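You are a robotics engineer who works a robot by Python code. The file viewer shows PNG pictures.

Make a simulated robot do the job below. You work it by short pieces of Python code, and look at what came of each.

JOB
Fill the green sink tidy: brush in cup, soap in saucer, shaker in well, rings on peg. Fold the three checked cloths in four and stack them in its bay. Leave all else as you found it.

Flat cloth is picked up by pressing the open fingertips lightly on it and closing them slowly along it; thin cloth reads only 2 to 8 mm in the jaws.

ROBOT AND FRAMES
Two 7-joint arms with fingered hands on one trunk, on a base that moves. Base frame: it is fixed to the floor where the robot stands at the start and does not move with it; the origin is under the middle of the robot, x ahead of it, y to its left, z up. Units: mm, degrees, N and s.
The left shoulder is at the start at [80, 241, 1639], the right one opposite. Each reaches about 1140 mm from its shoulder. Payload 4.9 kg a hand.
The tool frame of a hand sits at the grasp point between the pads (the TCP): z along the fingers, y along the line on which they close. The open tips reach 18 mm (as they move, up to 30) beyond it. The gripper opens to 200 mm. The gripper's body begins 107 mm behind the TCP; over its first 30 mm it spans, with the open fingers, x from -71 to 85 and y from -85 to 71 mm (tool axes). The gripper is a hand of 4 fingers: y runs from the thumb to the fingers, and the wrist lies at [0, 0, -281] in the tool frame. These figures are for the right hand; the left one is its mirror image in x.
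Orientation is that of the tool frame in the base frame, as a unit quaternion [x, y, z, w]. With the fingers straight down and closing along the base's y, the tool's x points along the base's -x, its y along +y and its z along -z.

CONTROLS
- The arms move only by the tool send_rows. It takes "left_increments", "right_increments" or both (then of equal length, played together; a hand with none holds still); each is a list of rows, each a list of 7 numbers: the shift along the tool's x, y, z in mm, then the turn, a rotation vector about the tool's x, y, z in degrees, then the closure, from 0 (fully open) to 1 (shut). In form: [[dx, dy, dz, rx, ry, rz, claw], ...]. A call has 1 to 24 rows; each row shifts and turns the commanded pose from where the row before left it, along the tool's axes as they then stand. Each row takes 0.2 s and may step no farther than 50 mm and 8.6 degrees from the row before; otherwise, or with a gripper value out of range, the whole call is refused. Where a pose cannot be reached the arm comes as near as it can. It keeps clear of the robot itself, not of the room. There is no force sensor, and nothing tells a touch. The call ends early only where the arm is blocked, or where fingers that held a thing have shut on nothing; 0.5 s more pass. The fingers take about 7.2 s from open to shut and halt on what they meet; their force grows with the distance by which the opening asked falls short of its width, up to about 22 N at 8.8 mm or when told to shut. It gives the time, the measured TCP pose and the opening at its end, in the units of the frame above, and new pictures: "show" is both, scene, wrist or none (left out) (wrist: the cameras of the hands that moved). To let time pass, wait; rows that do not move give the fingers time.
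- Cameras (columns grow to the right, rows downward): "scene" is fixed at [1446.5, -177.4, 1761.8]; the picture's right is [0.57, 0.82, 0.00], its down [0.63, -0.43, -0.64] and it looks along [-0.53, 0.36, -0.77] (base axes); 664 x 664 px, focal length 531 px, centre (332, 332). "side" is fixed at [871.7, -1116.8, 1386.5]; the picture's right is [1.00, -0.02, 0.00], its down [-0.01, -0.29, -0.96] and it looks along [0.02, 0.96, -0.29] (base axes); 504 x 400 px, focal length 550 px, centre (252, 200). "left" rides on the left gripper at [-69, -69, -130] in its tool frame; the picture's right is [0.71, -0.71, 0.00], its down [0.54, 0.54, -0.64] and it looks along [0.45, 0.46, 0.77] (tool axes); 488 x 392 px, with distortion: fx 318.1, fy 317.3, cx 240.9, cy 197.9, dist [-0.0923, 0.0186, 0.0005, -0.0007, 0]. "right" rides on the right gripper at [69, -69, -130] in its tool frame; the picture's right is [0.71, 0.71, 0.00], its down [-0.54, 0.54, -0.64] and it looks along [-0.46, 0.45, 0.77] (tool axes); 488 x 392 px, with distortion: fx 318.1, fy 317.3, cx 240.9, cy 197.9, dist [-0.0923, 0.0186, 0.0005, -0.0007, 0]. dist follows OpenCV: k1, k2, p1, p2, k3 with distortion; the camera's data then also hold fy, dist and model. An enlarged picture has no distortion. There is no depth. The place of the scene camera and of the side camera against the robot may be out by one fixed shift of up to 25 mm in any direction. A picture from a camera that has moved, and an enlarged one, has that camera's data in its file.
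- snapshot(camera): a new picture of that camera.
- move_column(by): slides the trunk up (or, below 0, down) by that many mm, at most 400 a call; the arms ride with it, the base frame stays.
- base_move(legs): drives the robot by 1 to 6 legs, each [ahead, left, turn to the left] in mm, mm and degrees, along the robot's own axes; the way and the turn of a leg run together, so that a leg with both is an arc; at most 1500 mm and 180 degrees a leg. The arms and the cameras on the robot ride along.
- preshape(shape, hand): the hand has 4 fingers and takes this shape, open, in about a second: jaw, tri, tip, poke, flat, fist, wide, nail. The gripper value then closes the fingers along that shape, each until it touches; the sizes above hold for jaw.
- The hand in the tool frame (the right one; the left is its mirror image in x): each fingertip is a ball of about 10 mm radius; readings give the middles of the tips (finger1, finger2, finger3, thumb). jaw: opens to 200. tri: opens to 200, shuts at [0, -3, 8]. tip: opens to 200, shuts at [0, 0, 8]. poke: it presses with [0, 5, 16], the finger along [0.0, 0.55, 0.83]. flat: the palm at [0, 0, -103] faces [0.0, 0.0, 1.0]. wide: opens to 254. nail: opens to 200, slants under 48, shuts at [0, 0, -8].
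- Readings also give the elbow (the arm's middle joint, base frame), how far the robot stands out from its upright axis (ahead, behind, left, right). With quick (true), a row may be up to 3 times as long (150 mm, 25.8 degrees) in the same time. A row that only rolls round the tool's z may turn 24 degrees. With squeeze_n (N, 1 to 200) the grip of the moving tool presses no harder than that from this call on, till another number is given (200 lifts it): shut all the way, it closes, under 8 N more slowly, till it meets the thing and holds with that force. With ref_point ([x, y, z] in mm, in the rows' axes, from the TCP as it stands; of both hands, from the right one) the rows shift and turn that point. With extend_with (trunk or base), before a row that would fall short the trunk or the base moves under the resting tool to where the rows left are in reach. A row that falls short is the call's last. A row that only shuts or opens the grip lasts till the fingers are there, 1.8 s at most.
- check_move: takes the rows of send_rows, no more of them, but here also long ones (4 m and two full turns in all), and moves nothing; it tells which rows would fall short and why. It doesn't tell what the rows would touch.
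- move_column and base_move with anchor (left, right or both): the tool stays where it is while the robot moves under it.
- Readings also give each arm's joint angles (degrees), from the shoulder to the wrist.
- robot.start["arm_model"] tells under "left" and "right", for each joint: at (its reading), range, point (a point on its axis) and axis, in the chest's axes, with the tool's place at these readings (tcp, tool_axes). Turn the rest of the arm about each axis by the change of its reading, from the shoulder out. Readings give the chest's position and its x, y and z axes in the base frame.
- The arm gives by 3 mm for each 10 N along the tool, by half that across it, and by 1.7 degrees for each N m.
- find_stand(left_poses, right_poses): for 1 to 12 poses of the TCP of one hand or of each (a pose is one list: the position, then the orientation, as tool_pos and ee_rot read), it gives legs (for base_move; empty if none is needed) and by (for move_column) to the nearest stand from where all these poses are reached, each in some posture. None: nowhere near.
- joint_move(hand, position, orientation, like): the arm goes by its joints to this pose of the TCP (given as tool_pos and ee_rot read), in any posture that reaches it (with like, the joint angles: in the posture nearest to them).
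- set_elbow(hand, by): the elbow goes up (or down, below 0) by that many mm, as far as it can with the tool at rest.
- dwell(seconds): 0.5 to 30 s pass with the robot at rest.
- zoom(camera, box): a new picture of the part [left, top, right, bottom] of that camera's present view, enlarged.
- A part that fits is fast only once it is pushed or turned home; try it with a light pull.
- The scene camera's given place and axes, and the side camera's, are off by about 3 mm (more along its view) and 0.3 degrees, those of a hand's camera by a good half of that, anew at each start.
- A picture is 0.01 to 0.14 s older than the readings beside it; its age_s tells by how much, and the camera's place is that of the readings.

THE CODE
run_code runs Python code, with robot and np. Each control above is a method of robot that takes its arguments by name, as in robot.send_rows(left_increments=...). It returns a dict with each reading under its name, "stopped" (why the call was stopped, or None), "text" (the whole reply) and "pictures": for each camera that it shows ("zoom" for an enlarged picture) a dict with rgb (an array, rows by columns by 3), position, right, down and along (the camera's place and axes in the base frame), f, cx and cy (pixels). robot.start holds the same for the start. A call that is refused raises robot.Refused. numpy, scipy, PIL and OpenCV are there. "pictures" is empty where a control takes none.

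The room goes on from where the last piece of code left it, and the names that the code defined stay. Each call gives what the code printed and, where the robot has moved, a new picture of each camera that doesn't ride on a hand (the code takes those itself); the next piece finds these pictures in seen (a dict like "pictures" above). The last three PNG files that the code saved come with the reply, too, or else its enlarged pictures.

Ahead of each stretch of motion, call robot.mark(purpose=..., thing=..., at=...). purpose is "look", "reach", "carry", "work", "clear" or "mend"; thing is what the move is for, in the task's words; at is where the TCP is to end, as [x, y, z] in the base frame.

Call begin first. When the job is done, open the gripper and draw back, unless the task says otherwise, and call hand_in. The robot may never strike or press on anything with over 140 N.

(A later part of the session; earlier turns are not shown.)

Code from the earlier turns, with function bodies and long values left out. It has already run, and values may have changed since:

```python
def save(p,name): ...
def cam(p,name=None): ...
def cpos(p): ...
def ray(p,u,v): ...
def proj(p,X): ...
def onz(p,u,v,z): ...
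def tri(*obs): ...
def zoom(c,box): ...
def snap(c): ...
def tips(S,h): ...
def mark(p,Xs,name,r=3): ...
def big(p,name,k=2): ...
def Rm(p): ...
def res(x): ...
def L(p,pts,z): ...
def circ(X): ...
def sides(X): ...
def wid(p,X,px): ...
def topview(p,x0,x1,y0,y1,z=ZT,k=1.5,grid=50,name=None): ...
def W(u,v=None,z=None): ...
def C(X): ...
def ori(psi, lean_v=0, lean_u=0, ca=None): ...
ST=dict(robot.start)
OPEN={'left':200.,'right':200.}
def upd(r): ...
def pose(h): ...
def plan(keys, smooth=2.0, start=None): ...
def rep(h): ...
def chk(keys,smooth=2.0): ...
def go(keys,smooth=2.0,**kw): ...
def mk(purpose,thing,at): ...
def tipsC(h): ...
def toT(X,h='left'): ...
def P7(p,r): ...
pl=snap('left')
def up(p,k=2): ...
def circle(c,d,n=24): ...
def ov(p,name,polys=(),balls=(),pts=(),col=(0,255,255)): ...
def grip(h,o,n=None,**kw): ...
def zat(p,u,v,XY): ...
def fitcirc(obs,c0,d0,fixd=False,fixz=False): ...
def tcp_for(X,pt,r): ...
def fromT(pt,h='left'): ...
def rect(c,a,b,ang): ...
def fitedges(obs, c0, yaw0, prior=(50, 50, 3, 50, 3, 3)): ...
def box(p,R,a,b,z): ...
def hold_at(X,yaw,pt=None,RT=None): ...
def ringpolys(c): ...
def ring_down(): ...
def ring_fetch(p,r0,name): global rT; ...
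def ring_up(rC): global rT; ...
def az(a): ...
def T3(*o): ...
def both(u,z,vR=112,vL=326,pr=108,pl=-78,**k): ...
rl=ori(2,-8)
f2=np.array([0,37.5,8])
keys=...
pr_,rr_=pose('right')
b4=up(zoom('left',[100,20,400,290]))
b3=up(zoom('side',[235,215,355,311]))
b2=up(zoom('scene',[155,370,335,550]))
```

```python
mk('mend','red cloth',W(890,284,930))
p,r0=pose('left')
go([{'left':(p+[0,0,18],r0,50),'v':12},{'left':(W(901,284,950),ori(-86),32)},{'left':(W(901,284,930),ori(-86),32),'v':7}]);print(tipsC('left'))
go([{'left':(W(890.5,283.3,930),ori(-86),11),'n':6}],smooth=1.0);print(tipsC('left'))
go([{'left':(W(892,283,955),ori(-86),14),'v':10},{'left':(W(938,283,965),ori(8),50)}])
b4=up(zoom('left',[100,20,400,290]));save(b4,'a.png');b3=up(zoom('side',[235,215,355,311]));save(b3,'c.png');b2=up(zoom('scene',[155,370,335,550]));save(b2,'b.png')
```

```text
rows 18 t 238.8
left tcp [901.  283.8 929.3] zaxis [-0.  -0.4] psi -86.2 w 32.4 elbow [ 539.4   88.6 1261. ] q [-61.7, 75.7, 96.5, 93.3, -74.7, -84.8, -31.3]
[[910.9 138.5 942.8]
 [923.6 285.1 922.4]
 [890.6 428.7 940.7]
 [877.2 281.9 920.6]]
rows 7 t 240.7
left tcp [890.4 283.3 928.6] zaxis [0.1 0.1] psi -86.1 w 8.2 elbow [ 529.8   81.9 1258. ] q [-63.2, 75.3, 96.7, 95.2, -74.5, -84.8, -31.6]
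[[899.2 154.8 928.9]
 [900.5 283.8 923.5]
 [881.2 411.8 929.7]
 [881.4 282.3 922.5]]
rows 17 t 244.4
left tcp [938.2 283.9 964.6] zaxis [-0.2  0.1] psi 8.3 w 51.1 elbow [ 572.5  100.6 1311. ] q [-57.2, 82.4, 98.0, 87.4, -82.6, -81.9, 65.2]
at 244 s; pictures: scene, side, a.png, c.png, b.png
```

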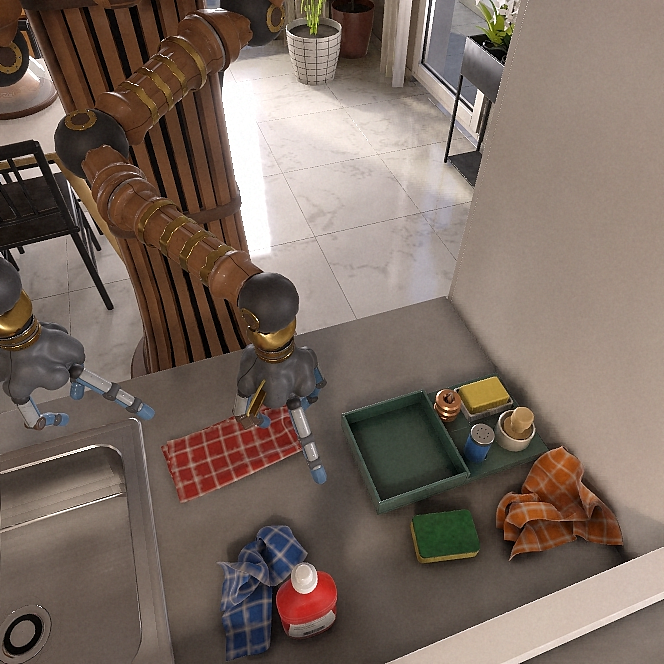

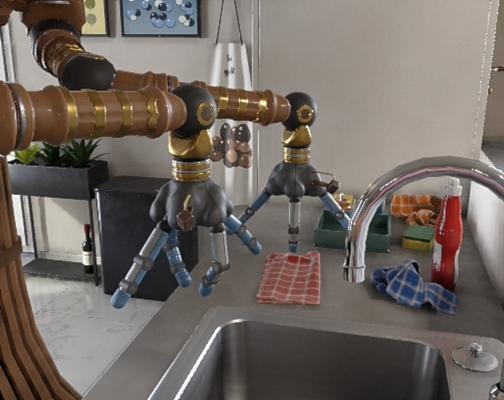

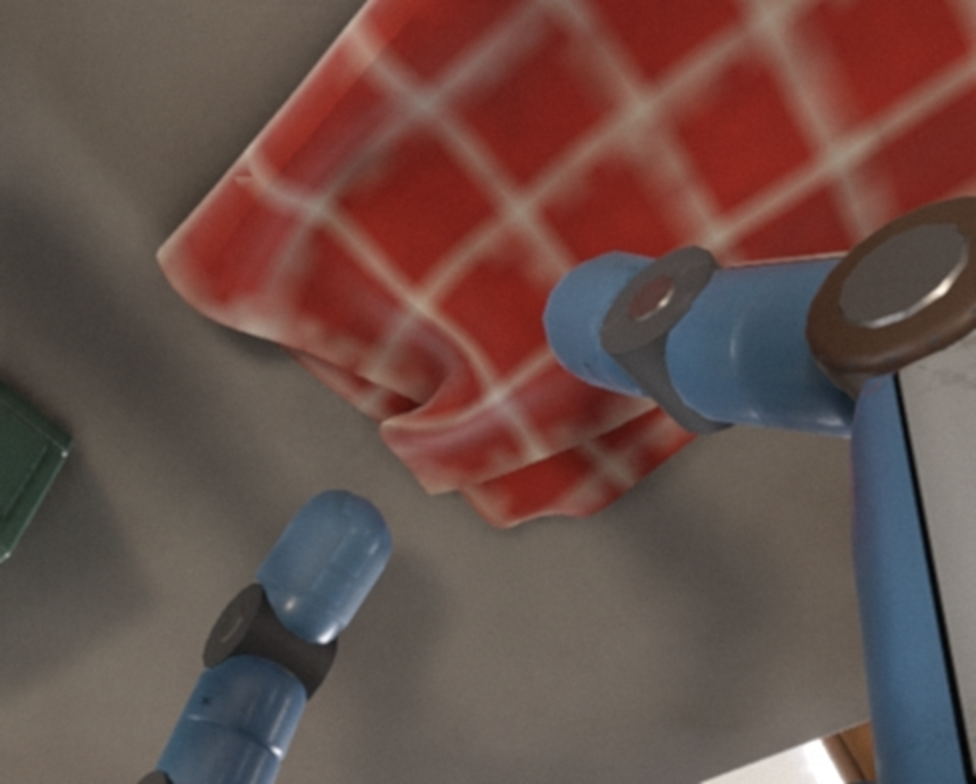

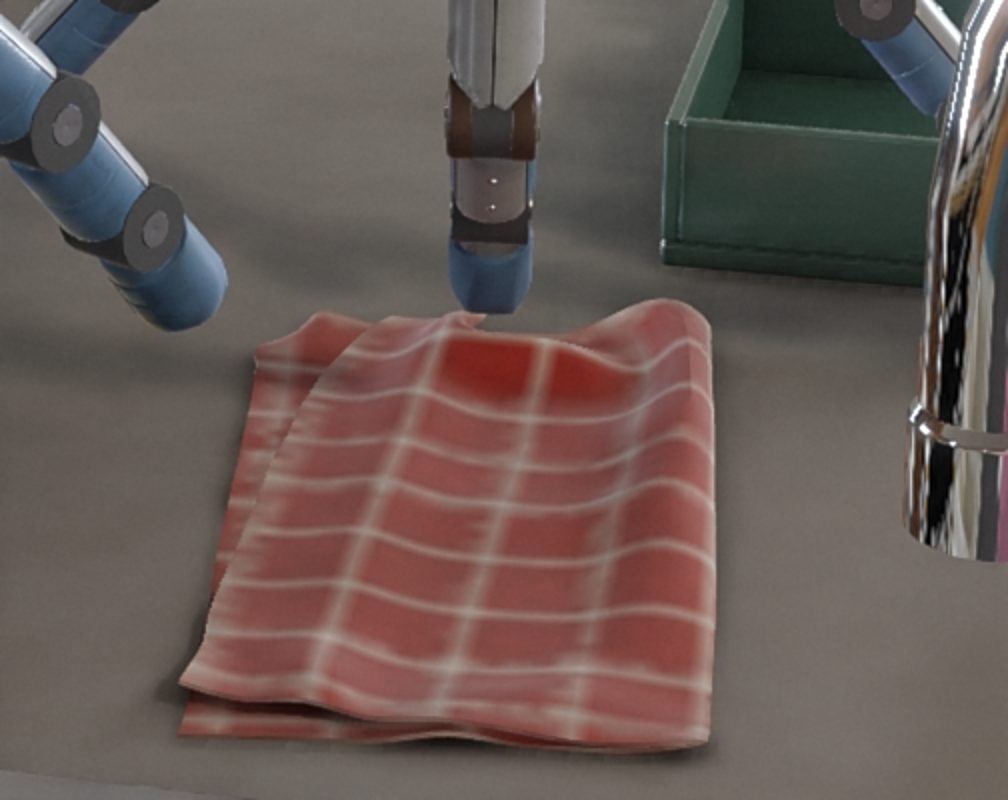

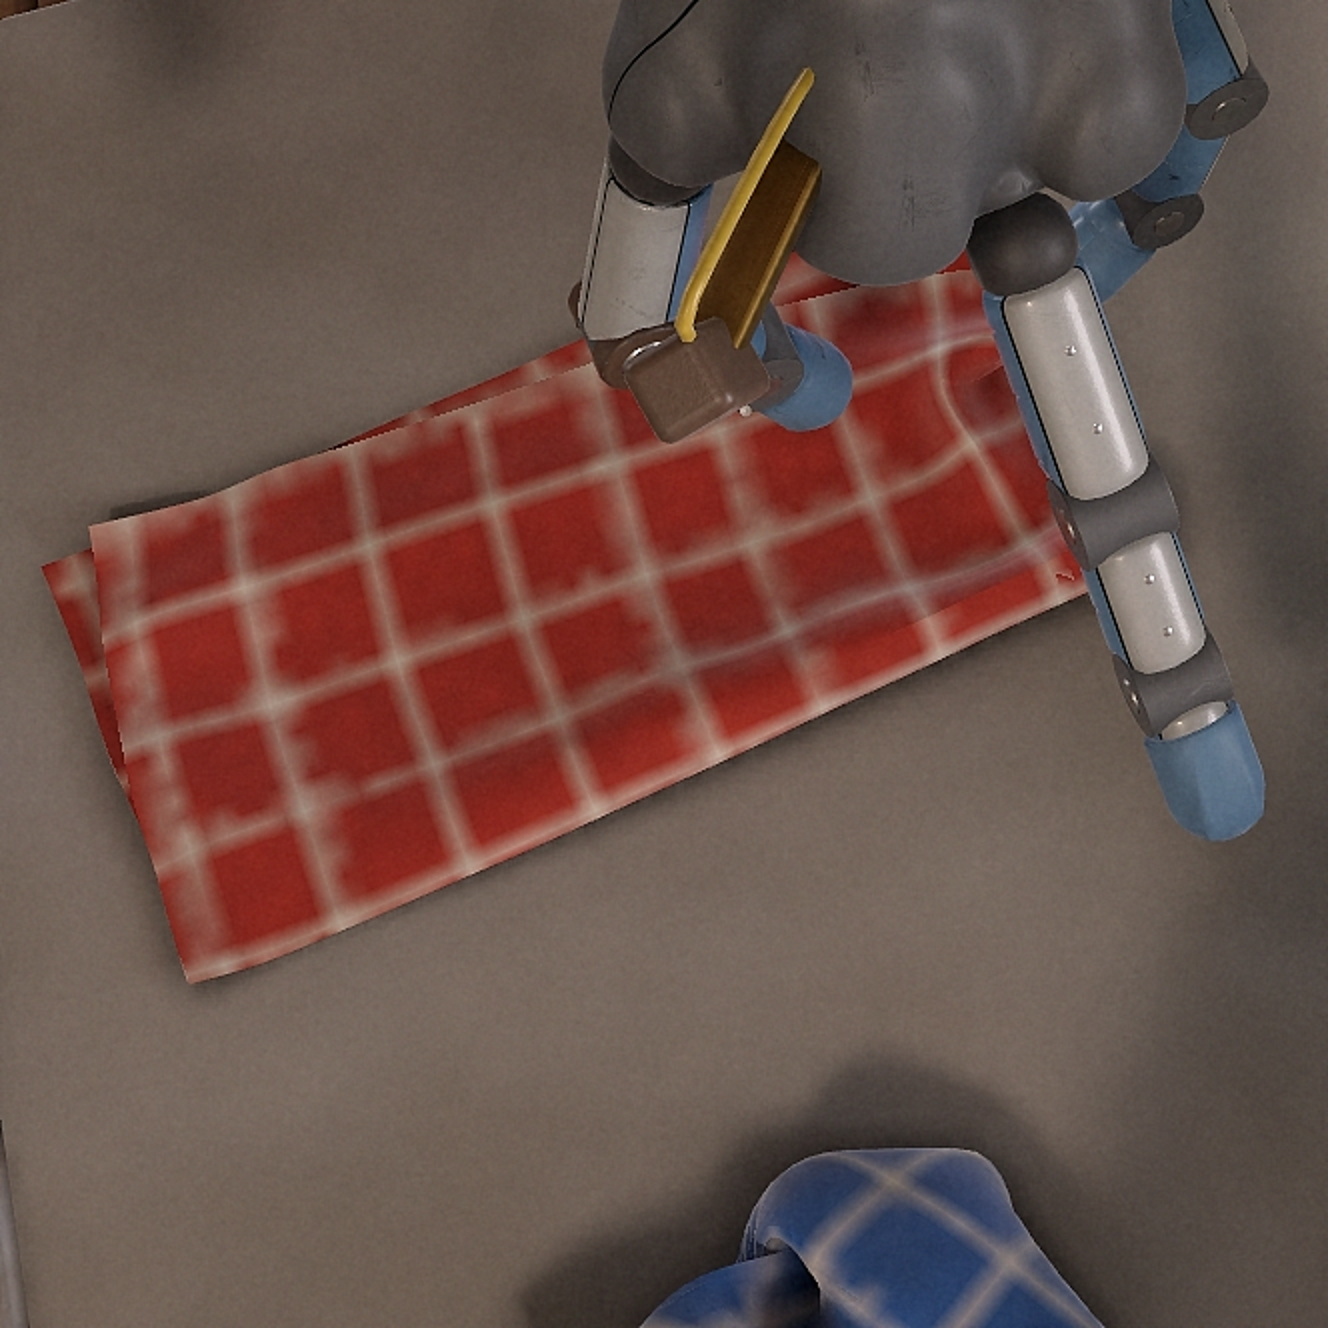

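```python
import inspect
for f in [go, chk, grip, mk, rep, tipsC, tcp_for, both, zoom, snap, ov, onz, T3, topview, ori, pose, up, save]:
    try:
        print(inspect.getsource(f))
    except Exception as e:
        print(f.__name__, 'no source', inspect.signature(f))
ps=snap('scene'); save(up(ps,2),'s1')
pz=zoom('scene',[155,370,335,550]); save(pz,'s2')
pl=snap('left'); save(up(pl,2),'s3')
rep('left'); rep('right')
```

```text
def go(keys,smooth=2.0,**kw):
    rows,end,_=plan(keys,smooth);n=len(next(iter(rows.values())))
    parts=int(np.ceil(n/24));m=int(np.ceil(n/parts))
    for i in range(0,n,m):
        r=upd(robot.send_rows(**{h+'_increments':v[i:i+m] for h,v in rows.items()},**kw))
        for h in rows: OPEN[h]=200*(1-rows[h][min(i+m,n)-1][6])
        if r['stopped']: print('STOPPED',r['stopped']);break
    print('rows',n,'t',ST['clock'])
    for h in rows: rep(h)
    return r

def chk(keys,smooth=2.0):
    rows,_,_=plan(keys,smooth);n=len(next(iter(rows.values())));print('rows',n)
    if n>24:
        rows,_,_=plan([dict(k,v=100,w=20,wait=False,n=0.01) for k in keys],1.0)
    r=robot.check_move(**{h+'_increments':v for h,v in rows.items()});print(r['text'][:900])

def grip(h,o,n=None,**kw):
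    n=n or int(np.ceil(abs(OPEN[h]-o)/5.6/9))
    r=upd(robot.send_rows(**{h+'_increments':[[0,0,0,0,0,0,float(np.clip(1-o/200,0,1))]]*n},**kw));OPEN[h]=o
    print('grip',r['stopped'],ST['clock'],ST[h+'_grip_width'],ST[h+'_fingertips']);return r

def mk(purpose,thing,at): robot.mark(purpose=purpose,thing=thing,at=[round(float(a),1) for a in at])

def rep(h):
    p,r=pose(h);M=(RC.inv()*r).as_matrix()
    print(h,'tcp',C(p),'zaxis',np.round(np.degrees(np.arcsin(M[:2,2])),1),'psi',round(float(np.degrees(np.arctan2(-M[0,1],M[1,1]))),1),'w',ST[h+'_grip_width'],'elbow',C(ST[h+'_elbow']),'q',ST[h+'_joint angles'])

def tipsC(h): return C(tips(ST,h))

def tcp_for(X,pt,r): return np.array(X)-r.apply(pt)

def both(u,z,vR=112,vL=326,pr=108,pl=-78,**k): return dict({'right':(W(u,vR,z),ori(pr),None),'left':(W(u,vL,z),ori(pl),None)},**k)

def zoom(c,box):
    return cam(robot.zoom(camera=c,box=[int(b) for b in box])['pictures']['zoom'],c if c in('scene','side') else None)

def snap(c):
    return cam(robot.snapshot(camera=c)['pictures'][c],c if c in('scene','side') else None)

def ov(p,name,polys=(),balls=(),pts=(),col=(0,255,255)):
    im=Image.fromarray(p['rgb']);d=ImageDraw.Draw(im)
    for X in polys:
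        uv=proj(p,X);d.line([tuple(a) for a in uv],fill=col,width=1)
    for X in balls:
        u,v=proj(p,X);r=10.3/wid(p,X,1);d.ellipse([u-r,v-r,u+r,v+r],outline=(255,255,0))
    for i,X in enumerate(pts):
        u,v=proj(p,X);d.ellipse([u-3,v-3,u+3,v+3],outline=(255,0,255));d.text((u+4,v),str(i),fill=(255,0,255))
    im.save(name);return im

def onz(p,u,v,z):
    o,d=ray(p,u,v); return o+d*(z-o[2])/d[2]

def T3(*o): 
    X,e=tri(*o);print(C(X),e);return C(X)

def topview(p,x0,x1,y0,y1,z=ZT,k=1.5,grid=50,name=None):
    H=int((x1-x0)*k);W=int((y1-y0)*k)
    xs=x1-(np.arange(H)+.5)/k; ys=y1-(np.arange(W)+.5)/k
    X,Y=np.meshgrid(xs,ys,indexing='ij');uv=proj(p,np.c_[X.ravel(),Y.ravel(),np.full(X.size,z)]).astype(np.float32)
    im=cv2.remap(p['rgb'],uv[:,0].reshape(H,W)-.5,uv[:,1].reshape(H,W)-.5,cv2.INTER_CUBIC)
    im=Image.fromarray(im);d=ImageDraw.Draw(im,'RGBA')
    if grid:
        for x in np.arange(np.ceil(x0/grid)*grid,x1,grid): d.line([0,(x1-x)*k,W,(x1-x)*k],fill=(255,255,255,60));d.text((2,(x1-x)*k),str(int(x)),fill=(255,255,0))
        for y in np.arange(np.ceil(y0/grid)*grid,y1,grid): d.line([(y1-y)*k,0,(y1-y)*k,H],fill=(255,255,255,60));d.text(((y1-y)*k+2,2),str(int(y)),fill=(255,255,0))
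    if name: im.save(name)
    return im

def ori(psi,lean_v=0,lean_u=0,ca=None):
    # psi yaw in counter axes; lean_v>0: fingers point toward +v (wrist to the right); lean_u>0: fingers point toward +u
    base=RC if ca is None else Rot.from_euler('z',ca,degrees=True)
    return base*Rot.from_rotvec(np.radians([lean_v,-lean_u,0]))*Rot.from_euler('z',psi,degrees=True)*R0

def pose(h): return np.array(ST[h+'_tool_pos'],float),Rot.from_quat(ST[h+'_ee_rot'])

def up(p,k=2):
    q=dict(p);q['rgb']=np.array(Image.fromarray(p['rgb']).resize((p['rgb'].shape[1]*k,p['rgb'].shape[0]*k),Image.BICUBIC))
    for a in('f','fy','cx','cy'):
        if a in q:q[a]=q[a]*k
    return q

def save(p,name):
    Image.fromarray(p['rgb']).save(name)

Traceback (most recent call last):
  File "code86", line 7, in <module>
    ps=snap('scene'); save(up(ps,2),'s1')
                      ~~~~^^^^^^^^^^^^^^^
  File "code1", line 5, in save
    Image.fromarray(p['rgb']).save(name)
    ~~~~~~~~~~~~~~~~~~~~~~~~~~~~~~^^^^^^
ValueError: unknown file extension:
at 244 s; pictures: none, as the robot has not moved
```

```python
ps=snap('scene'); save(up(ps,2),'s1.png')
pz=zoom('scene',[155,370,335,550]); save(pz,'s2.png')
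pl=snap('left'); save(up(pl,2),'s3.png')
rep('left'); rep('right')
```

```text
left tcp [938.2 283.9 964.6] zaxis [-0.2  0.1] psi 8.3 w 51.1 elbow [ 572.5  100.6 1311. ] q [-57.2, 82.4, 98.0, 87.4, -82.6, -81.9, 65.2]
right tcp [ 829.3  -59.4 1004.4] zaxis [0.1 0.1] psi 59.9 w 28.9 elbow [ 582.4 -388.5 1322. ] q [58.4, 83.8, -97.4, 115.4, 80.9, -86.2, -90.3]
at 244 s; pictures: s1.png, s2.png, s3.png
```

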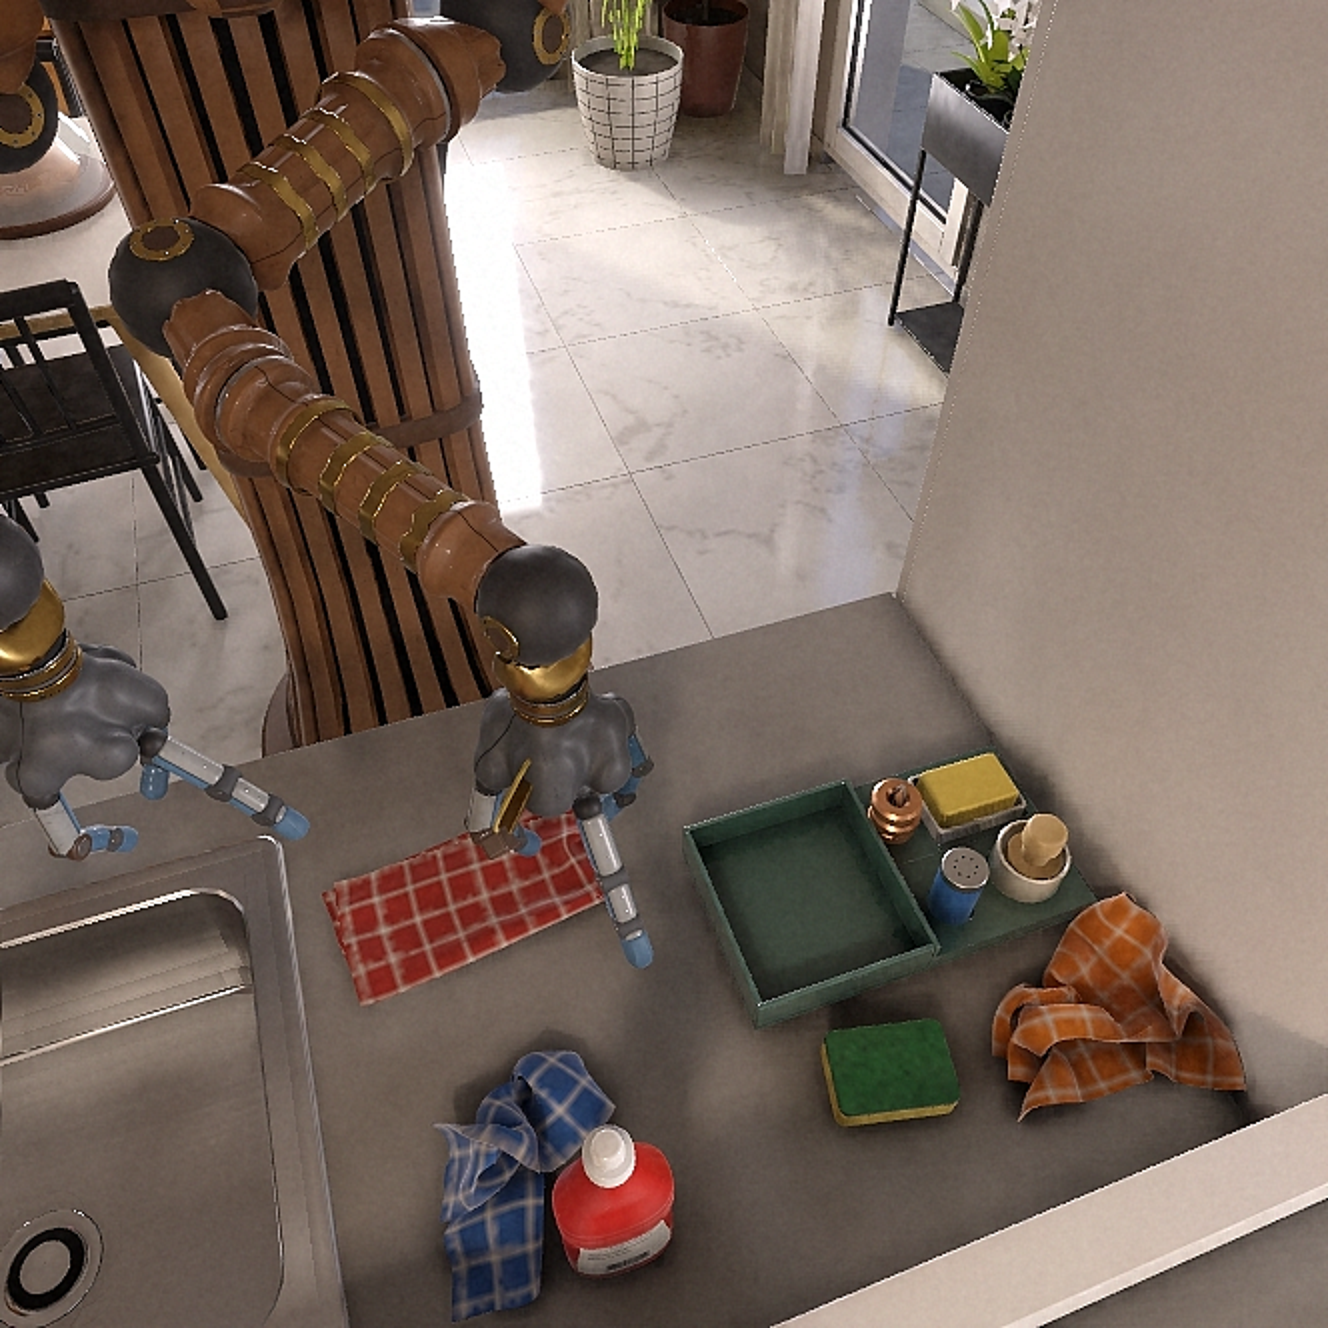

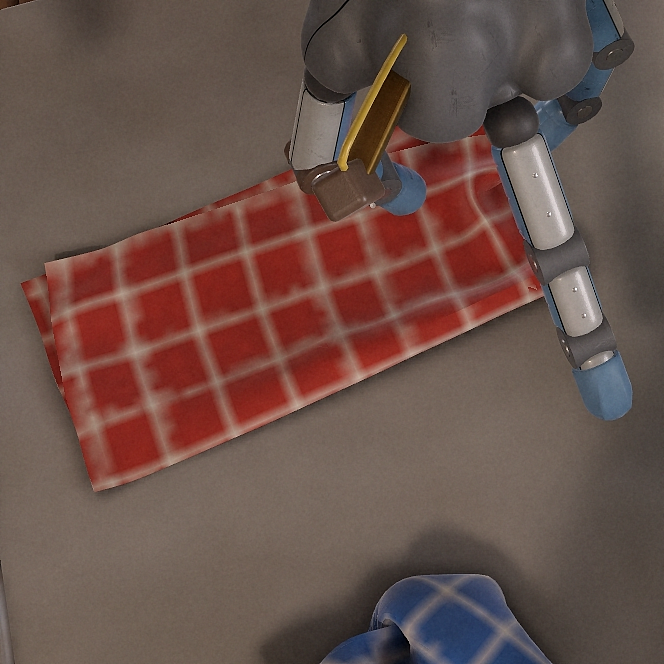

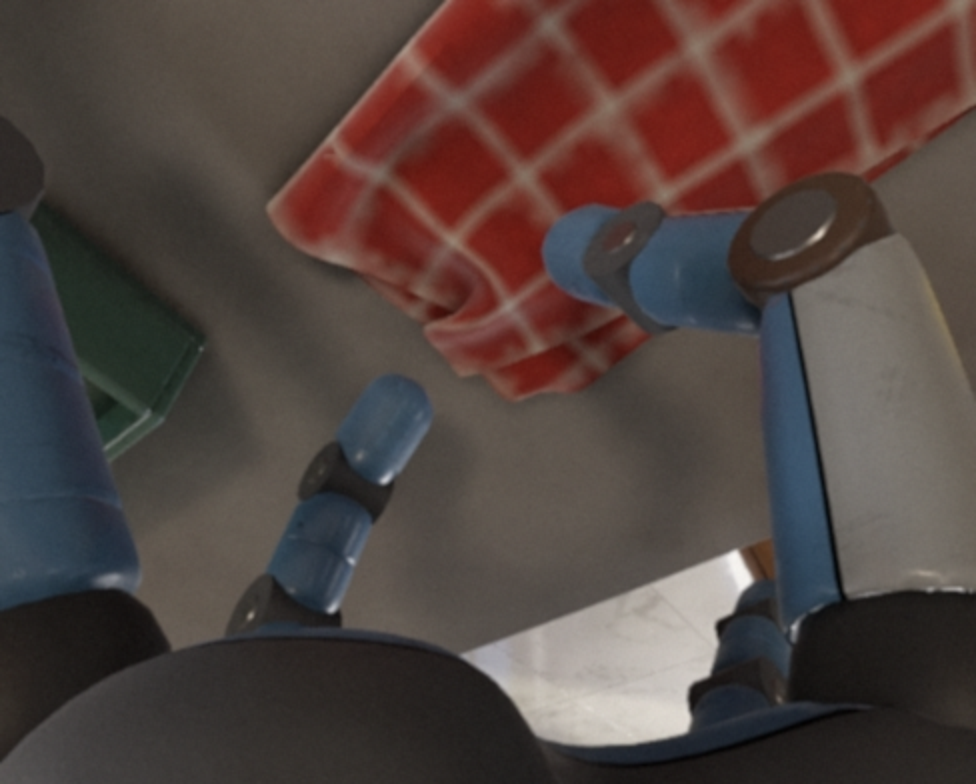

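```python
pl=zoom('left',[120,80,340,240])
pts=[W(u,v,913) for u,v in [(988,326),(962,321),(939,316),(903,311),(950,310),(950,250),(871,283)]]
ov(pl,'s1.png',pts=pts)
pd=zoom('side',[235,215,355,311]); save(pd,'s2.png')
print(tipsC('left'))
```

```text
[[1080.3  304.9  976. ]
 [ 933.6  318.   957.5]
 [ 795.8  262.8  977.2]
 [ 944.1  248.5  956.1]]
at 244 s; pictures: s1.png, s2.png
```

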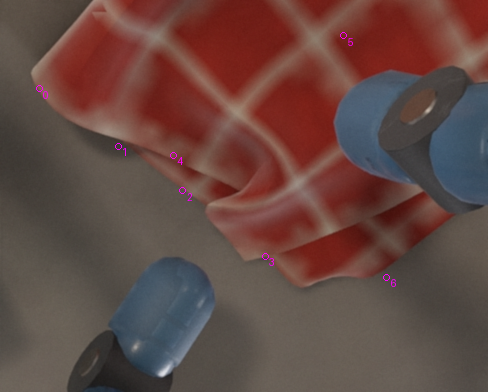

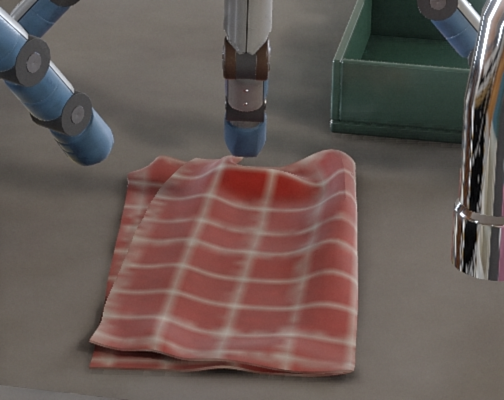

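```python
def pinch_in(h,dy,o0=None,dz=0,n=None):
    # close from the present opening while the TCP shifts dy along tool y, so that one finger stands still
    o0=OPEN[h] if o0 is None else o0
    n=n or int(np.ceil(o0/5.6))
    rows=[[0,dy/n,dz/n,0,0,0,float(min(1,1-(o0*(1-(i+1)/n))/200))] for i in range(n)]
    rows.append([0,0,0,0,0,0,1.0])
    r=upd(robot.send_rows(**{h+'_increments':rows}));OPEN[h]=0
    print('pinch',r['stopped'],ST['clock'],ST[h+'_grip_width'],ST[h+'_fingertips']);return r
mk('reach','red cloth',W(945.2,282.3,928.5))
go([{'left':(W(945.2,282.3,945),ori(8),42),'v':20},{'left':(W(945.2,282.3,928.5),ori(8),42),'v':10}])
print(tipsC('left'))
pl=zoom('left',[100,20,400,290]);save(pl,'s1.png')
```

```text
rows 6 t 246.1
left tcp [945.6 281.5 930.1] zaxis [ 0.4 -0. ] psi 8.1 w 42.1 elbow [ 575.7  107.7 1290. ] q [-56.3, 79.7, 99.1, 84.5, -80.0, -79.9, 66.2]
[[1091.1  302.9  944.9]
 [ 941.4  309.5  923.2]
 [ 801.3  260.3  942.6]
 [ 949.2  252.1  921.9]]
at 246 s; pictures: scene, side, s1.png
```

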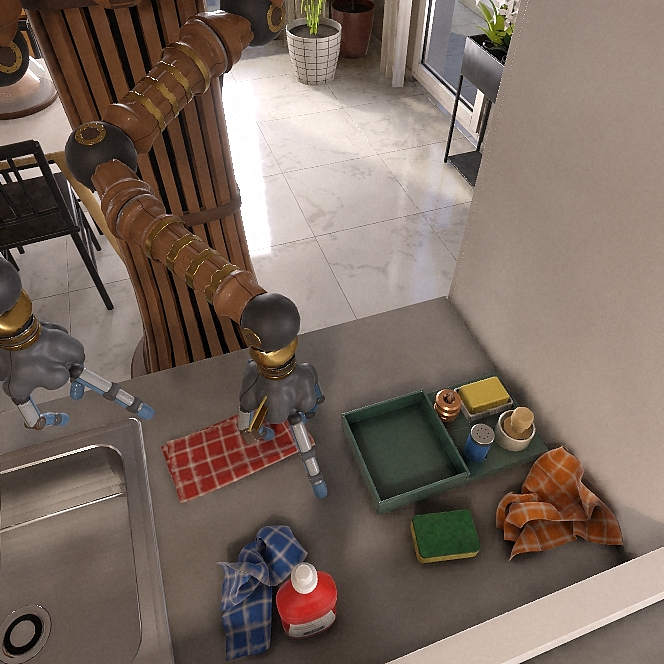

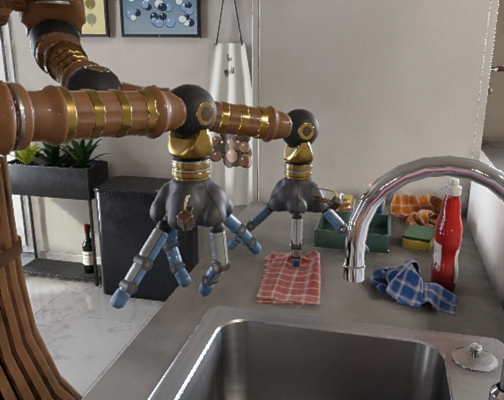

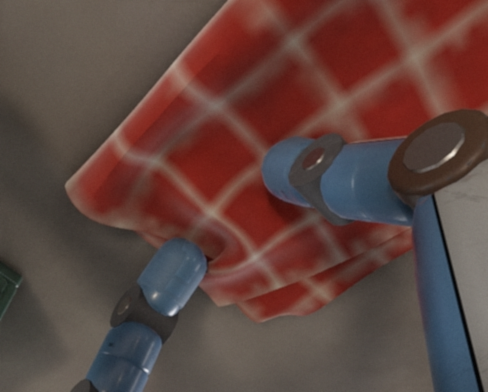

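```python
mk('reach','red cloth',W(948,262.5,928.5))
r0=ori(8,-2.0)
go([{'left':(W(945.2,282.3,928.3),r0,42),'n':1},{'left':(W(948,262.5,928.5),ori(8,-1.0),0),'n':8},{'left':(W(948,262.5,928.5),ori(8,-1.0),0),'n':1}],smooth=0.5)
print(ST['left_fingertips'],tipsC('left'))
pl=zoom('left',[100,20,400,290]);save(pl,'s1.png')
pd=zoom('side',[235,215,355,311]); save(pd,'s2.png')
pz=zoom('scene',[155,370,335,550]); save(pz,'s3.png')
```

```text
rows 11 t 248.4
left tcp [947.9 262.4 927.9] zaxis [ 0.1 -1. ] psi 7.8 w 10.1 elbow [ 574.1  106.2 1293. ] q [-56.6, 80.3, 99.8, 82.9, -80.2, -79.7, 67.7]
[[-115.5, 0.4, 5.1], [1.0, 8.8, 5.6], [114.1, 0.3, 5.9], [-0.1, -9.0, 5.4]] [[1062.3  278.3  922.7]
 [ 945.7  270.9  922.1]
 [ 834.8  247.1  922.1]
 [ 949.2  253.4  922.7]]
at 248 s; pictures: scene, side, s1.png, s2.png, s3.png
```

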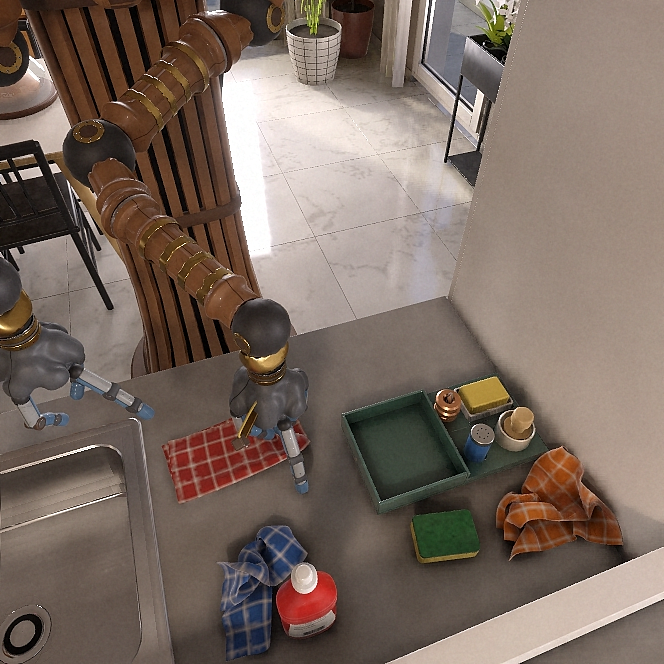

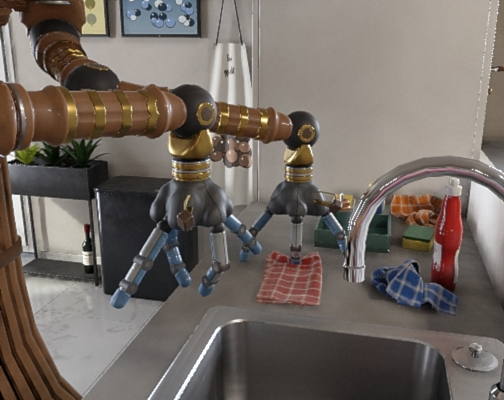

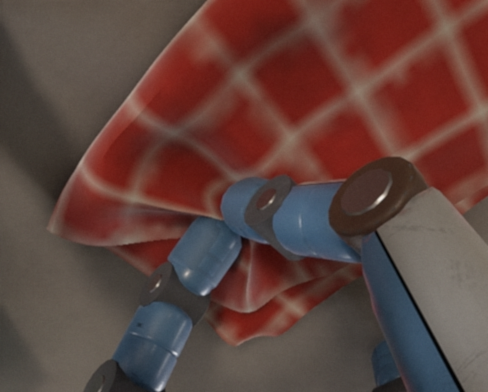

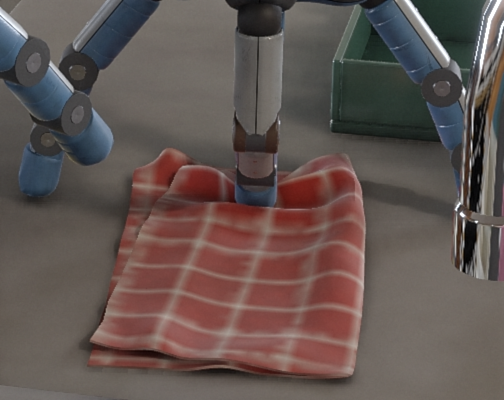

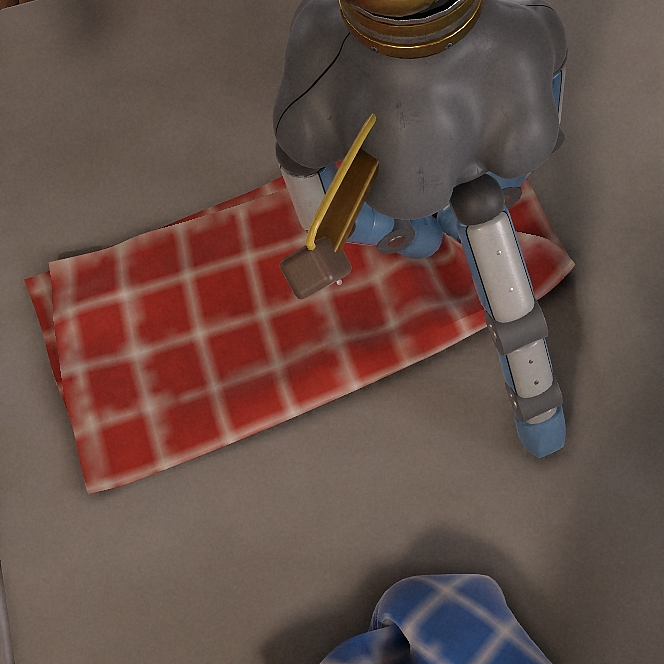

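```python
mk('mend','red cloth',W(944,291,928.3))
go([{'left':(W(944,290.5,928.3),ori(8,-2.0),56),'n':10},{'left':(W(944,290.5,928.3),ori(8,-2.0),56),'n':0.5}],smooth=0.5)
print(ST['left_fingertips'],tipsC('left'))
pl=zoom('left',[100,20,400,290]);save(pl,'s1.png')
pd=zoom('side',[235,215,355,311]); save(pd,'s2.png')
pz=zoom('scene',[155,370,335,550]); save(pz,'s3.png')
```

```text
rows 11 t 251.1
left tcp [943.6 290.4 927.1] zaxis [-0.4 -1.8] psi 7.8 w 42.9 elbow [ 584.4  114.1 1296. ] q [-54.9, 80.7, 100.6, 85.0, -79.9, -80.2, 63.8]
[[-128.1, -0.1, -0.6], [1.0, 23.5, 3.9], [129.3, -0.7, -0.6], [0.5, -26.6, 5.0]] [[1070.5  307.6  926.2]
 [ 939.4  313.4  922.5]
 [ 815.6  272.3  929.3]
 [ 946.7  263.8  922.9]]
at 252 s; pictures: scene, side, s1.png, s2.png, s3.png
```

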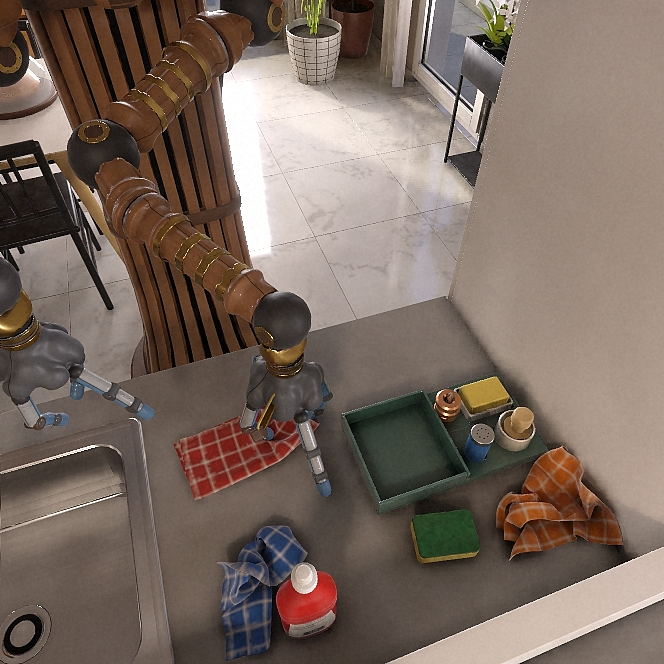

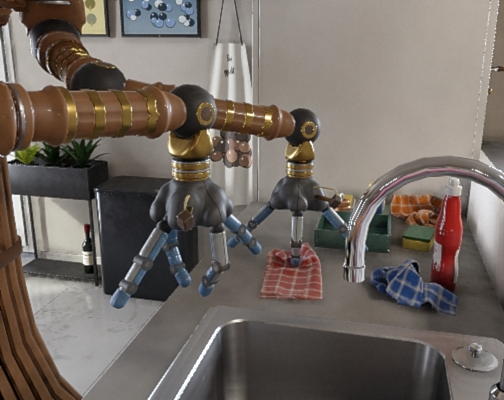

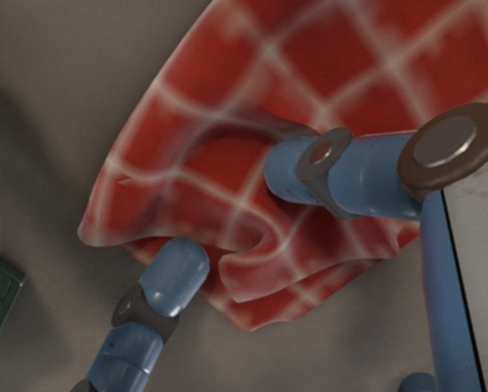

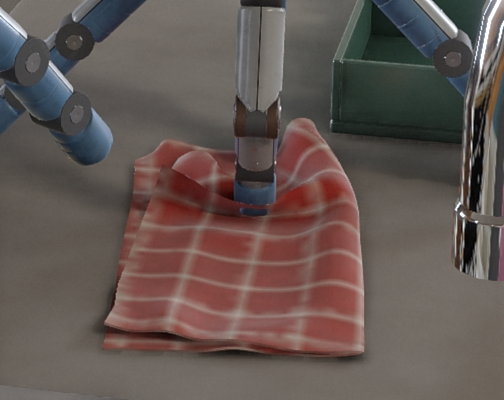

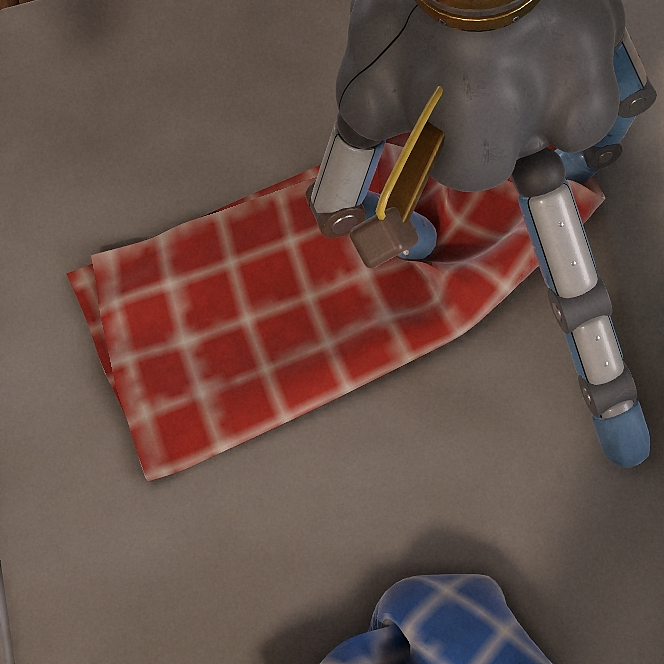

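```python
mk('reach','red cloth',W(945.7,275,928))
OPEN['left']=44
go([{'left':(W(945.7,275,928),ori(8,-1.5),0),'n':8},{'left':(W(945.7,275,928),ori(8,-1.5),0),'n':2}],smooth=0.5)
print(ST['left_fingertips'],tipsC('left'))
pl=zoom('left',[100,20,400,290]);save(pl,'s1.png')
pd=zoom('side',[235,215,355,311]); save(pd,'s2.png')
pz=zoom('scene',[155,370,335,550]); save(pz,'s3.png')
```

```text
rows 11 t 254.5
left tcp [945.6 274.6 929.6] zaxis [ 0.2 -1.5] psi 8.3 w 55.8 elbow [ 576.7  107.9 1295. ] q [-56.1, 80.6, 100.2, 84.5, -79.8, -79.7, 66.1]
[[-146.1, 0.6, -13.7], [-0.7, 36.3, 6.7], [146.5, 0.5, -12.1], [-0.4, -37.6, 8.1]] [[1090.1  296.8  943.2]
 [ 941.1  310.4  922. ]
 [ 800.6  254.1  941.8]
 [ 951.5  237.3  922.5]]
at 254 s; pictures: scene, side, s1.png, s2.png, s3.png
```

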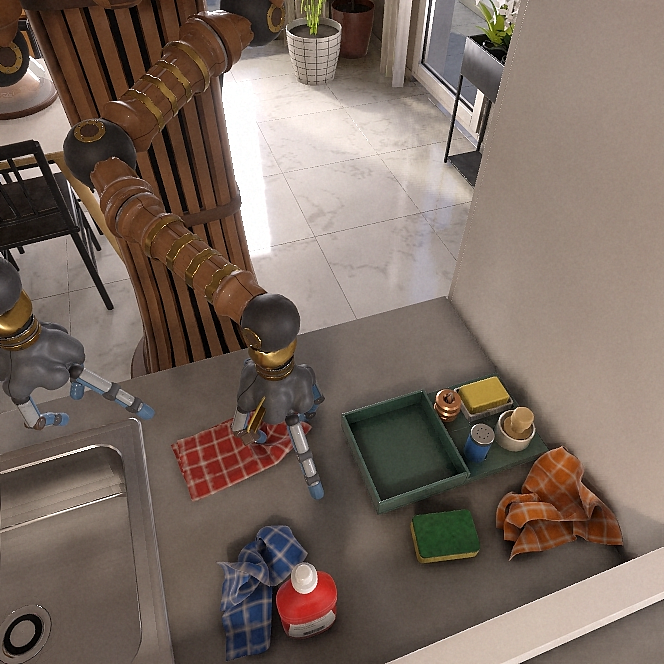

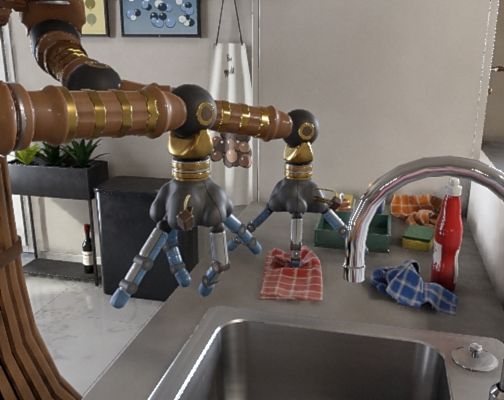

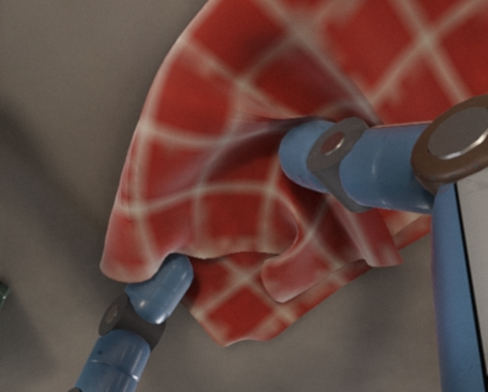

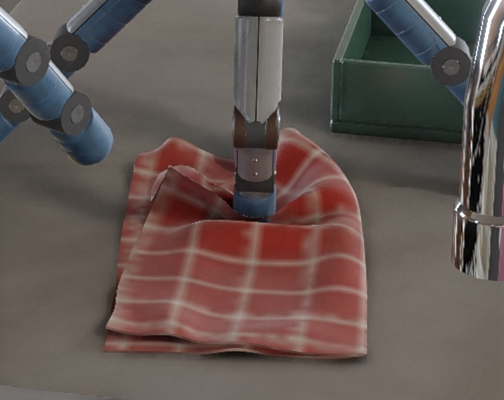

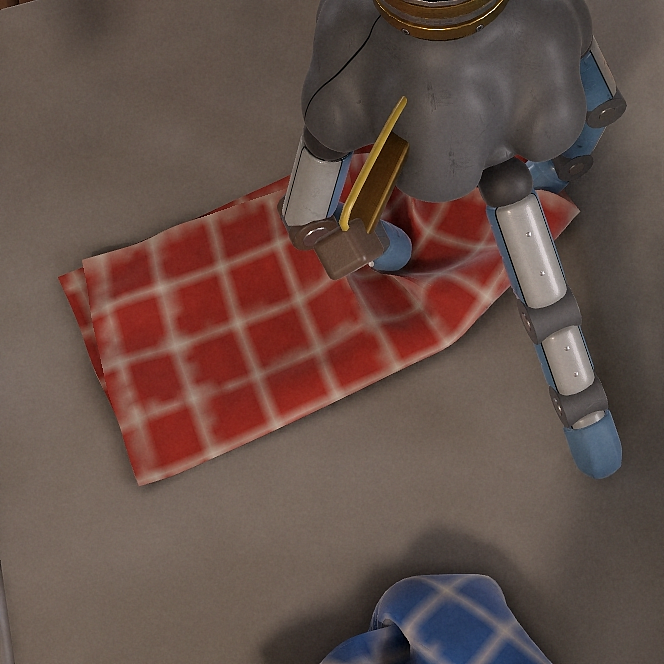

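```python
print(ST.get('text'))
print(OPEN)
OPEN_save=dict(OPEN); OPEN['left']=44
rows,_,_=plan([{'left':(W(945.7,275,928),ori(8,-1.5),0),'n':8},{'left':(W(945.7,275,928),ori(8,-1.5),0),'n':2}],0.5)
print(np.round(rows['left'],3)); OPEN.update(OPEN_save)
pl=zoom('left',[100,20,400,290]);save(pl,'s1.png')
```

```text
clock: 254.5
left_tool_pos: [984.5, 20.5, 929.6]
left_ee_rot: [0.058, 0.998, -0.013, -0.001]
left_grip_width: 55.8
left_shape: tip
left_fingertips: [[-146.1, 0.6, -13.7], [-0.7, 36.3, 6.7], [146.5, 0.5, -12.1], [-0.4, -37.6, 8.1]]
left_joint angles: [-56.1, 80.6, 100.2, 84.5, -79.8, -79.7, 66.1]
left_elbow: [585.0, -45.0, 1295.0]
right_tool_pos: [785.5, -272.0, 1004.6]
right_ee_rot: [-0.382, 0.924, 0.0, 0.001]
right_grip_width: 28.9
right_shape: tip
right_fingertips: [[145.9, 0.2, -13.5], [0.0, 23.0, 8.2], [-145.9, 0.1, -13.1], [0.2, -25.3, 8.2]]
right_joint angles: [58.4, 83.8, -97.3, 115.4, 81.0, -86.2, -90.3]
right_elbow: [462.0, -526.0, 1322.0]
left joints allow a turn about the tool's z of: [260.0, -100.0]
trunk travel left (down, up): [-393.0, 447.0]
robot x, y, heading: [257.7, 138.3, -13.2]
stands out: [890.0, 300.0, 340.0, 680.0]
chest position: [260.1, 128.7, 1375.5]
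chest axes: [[0.974, -0.2264, -0.0021], [0.2264, 0.974, 0.0043], [0.0011, -0.0047, 1.0]]
{'left': 0.0, 'right': 30.000000000000004}
[[-0.   0.   0.1 -0.   0.   0.   0.8]
 [-0.   0.1  0.2 -0.   0.   0.   0.8]
 [-0.   0.1  0.2 -0.   0.   0.   0.9]
 [-0.   0.1  0.2 -0.   0.   0.   0.9]
 [-0.   0.1  0.2 -0.   0.   0.   0.9]
 [-0.   0.1  0.2 -0.   0.   0.   0.9]
 [-0.   0.1  0.2 -0.   0.   0.   1. ]
 [-0.   0.1  0.2 -0.   0.   0.   1. ]
 [-0.   0.   0.1 -0.   0.   0.   1. ]
 [ 0.   0.   0.   0.   0.   0.   1. ]
 [ 0.   0.   0.   0.   0.   0.   1. ]]
at 254 s; pictures: s1.png
```

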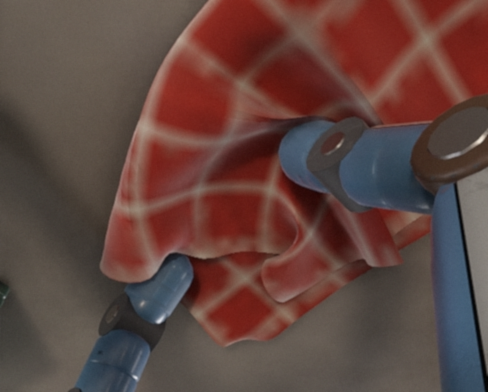

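```python
mk('reach','red cloth',W(945.7,275,929.5))
r=grip('left',0,n=1)
print(r['text'][:400])
print(tipsC('left'))
pl=zoom('left',[100,20,400,290]);save(pl,'s1.png')
pd=zoom('side',[235,215,355,311]); save(pd,'s2.png')
pz=zoom('scene',[155,370,335,550]); save(pz,'s3.png')
```

```text
grip None 255.0 55.4 [[-146.1, 0.6, -13.7], [-0.7, 36.3, 6.7], [146.5, 0.5, -12.1], [-0.4, -37.6, 8.1]]
clock: 255.0
left_tool_pos: [984.6, 20.3, 929.9]
left_ee_rot: [0.058, 0.998, -0.013, 0.0]
left_grip_width: 55.4
left_shape: tip
left_fingertips: [[-146.1, 0.6, -13.7], [-0.7, 36.3, 6.7], [146.5, 0.5, -12.1], [-0.4, -37.6, 8.1]]
left_joint angles: [-56.2, 80.6, 100.1, 84.5, -79.8, -79.7, 66.0]
left_elbow: [585.0, -45.0, 1295.0]
right_tool_pos: [785.5, -272.0, 1004.5]
right_ee_rot: [-0.382, 0.924, 0
[[1090.2  296.6  943.8]
 [ 941.3  310.3  922.3]
 [ 800.7  254.   941.8]
 [ 951.7  237.1  922.8]]
at 255 s; pictures: scene, side, s1.png, s2.png, s3.png
```

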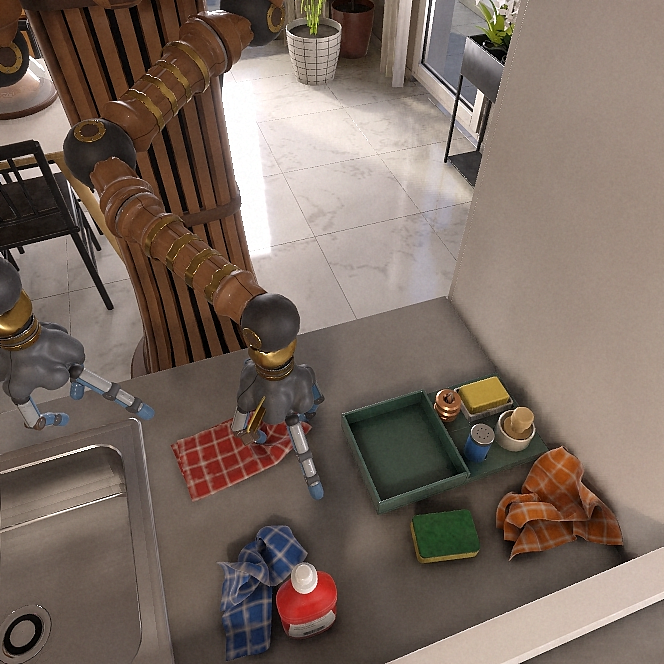

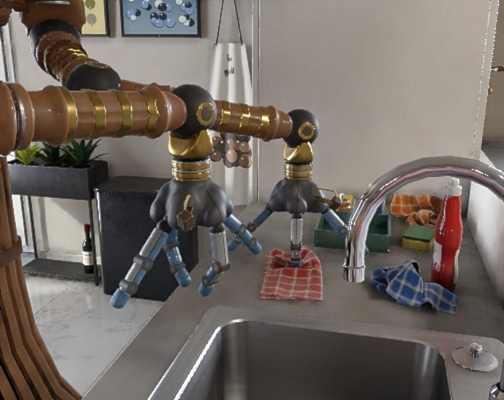

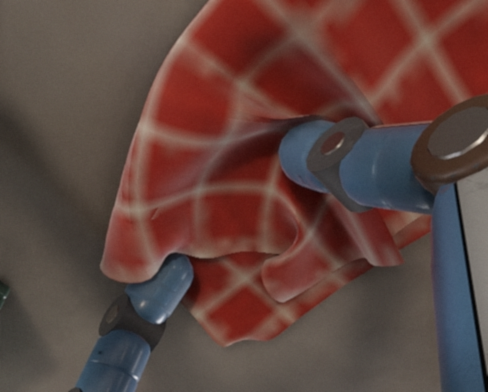

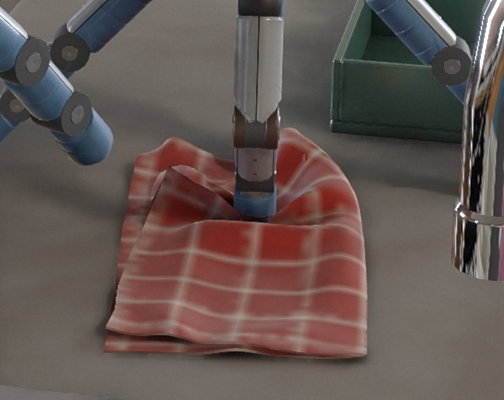

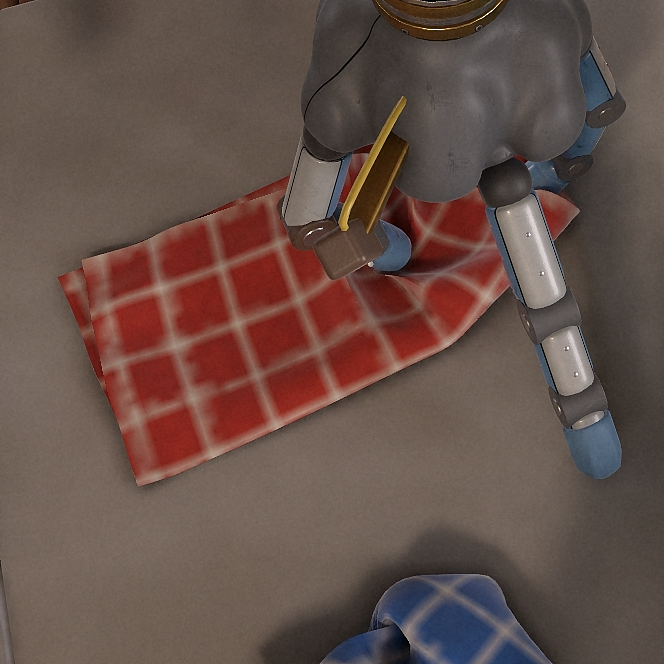

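```python
mk('mend','red cloth',W(945.7,275,930.3))
r=upd(robot.send_rows(left_increments=[[0,0,-0.8,0,0,0,1-59/200],[0,0,0,0,0,0,1.0],[0,0,0,0,0,0,1.0]]));OPEN['left']=0
print(r['stopped'],ST['clock'],ST['left_grip_width'],ST['left_fingertips']);rep('left')
print(tipsC('left'))
pl=zoom('left',[100,20,400,290]);save(pl,'s1.png')
pd=zoom('side',[235,215,355,311]); save(pd,'s2.png')
pz=zoom('scene',[155,370,335,550]); save(pz,'s3.png')
```

```text
None 258.3 0.0 [[-129.7, 0.0, -0.3], [0.5, 15.2, 11.7], [127.2, 0.4, 0.0], [0.2, -4.7, 11.8]]
left tcp [946.4 274.  932.7] zaxis [ 0.3 -1.7] psi 8.3 w 0.0 elbow [ 577.7  108.2 1297. ] q [-56.1, 80.8, 100.0, 84.6, -79.7, -79.9, 65.9]
[[1074.8  292.8  933.2]
 [ 943.8  288.6  920.5]
 [ 820.5  255.9  932.5]
 [ 947.   269.   921. ]]
at 258 s; pictures: scene, side, s1.png, s2.png, s3.png
```

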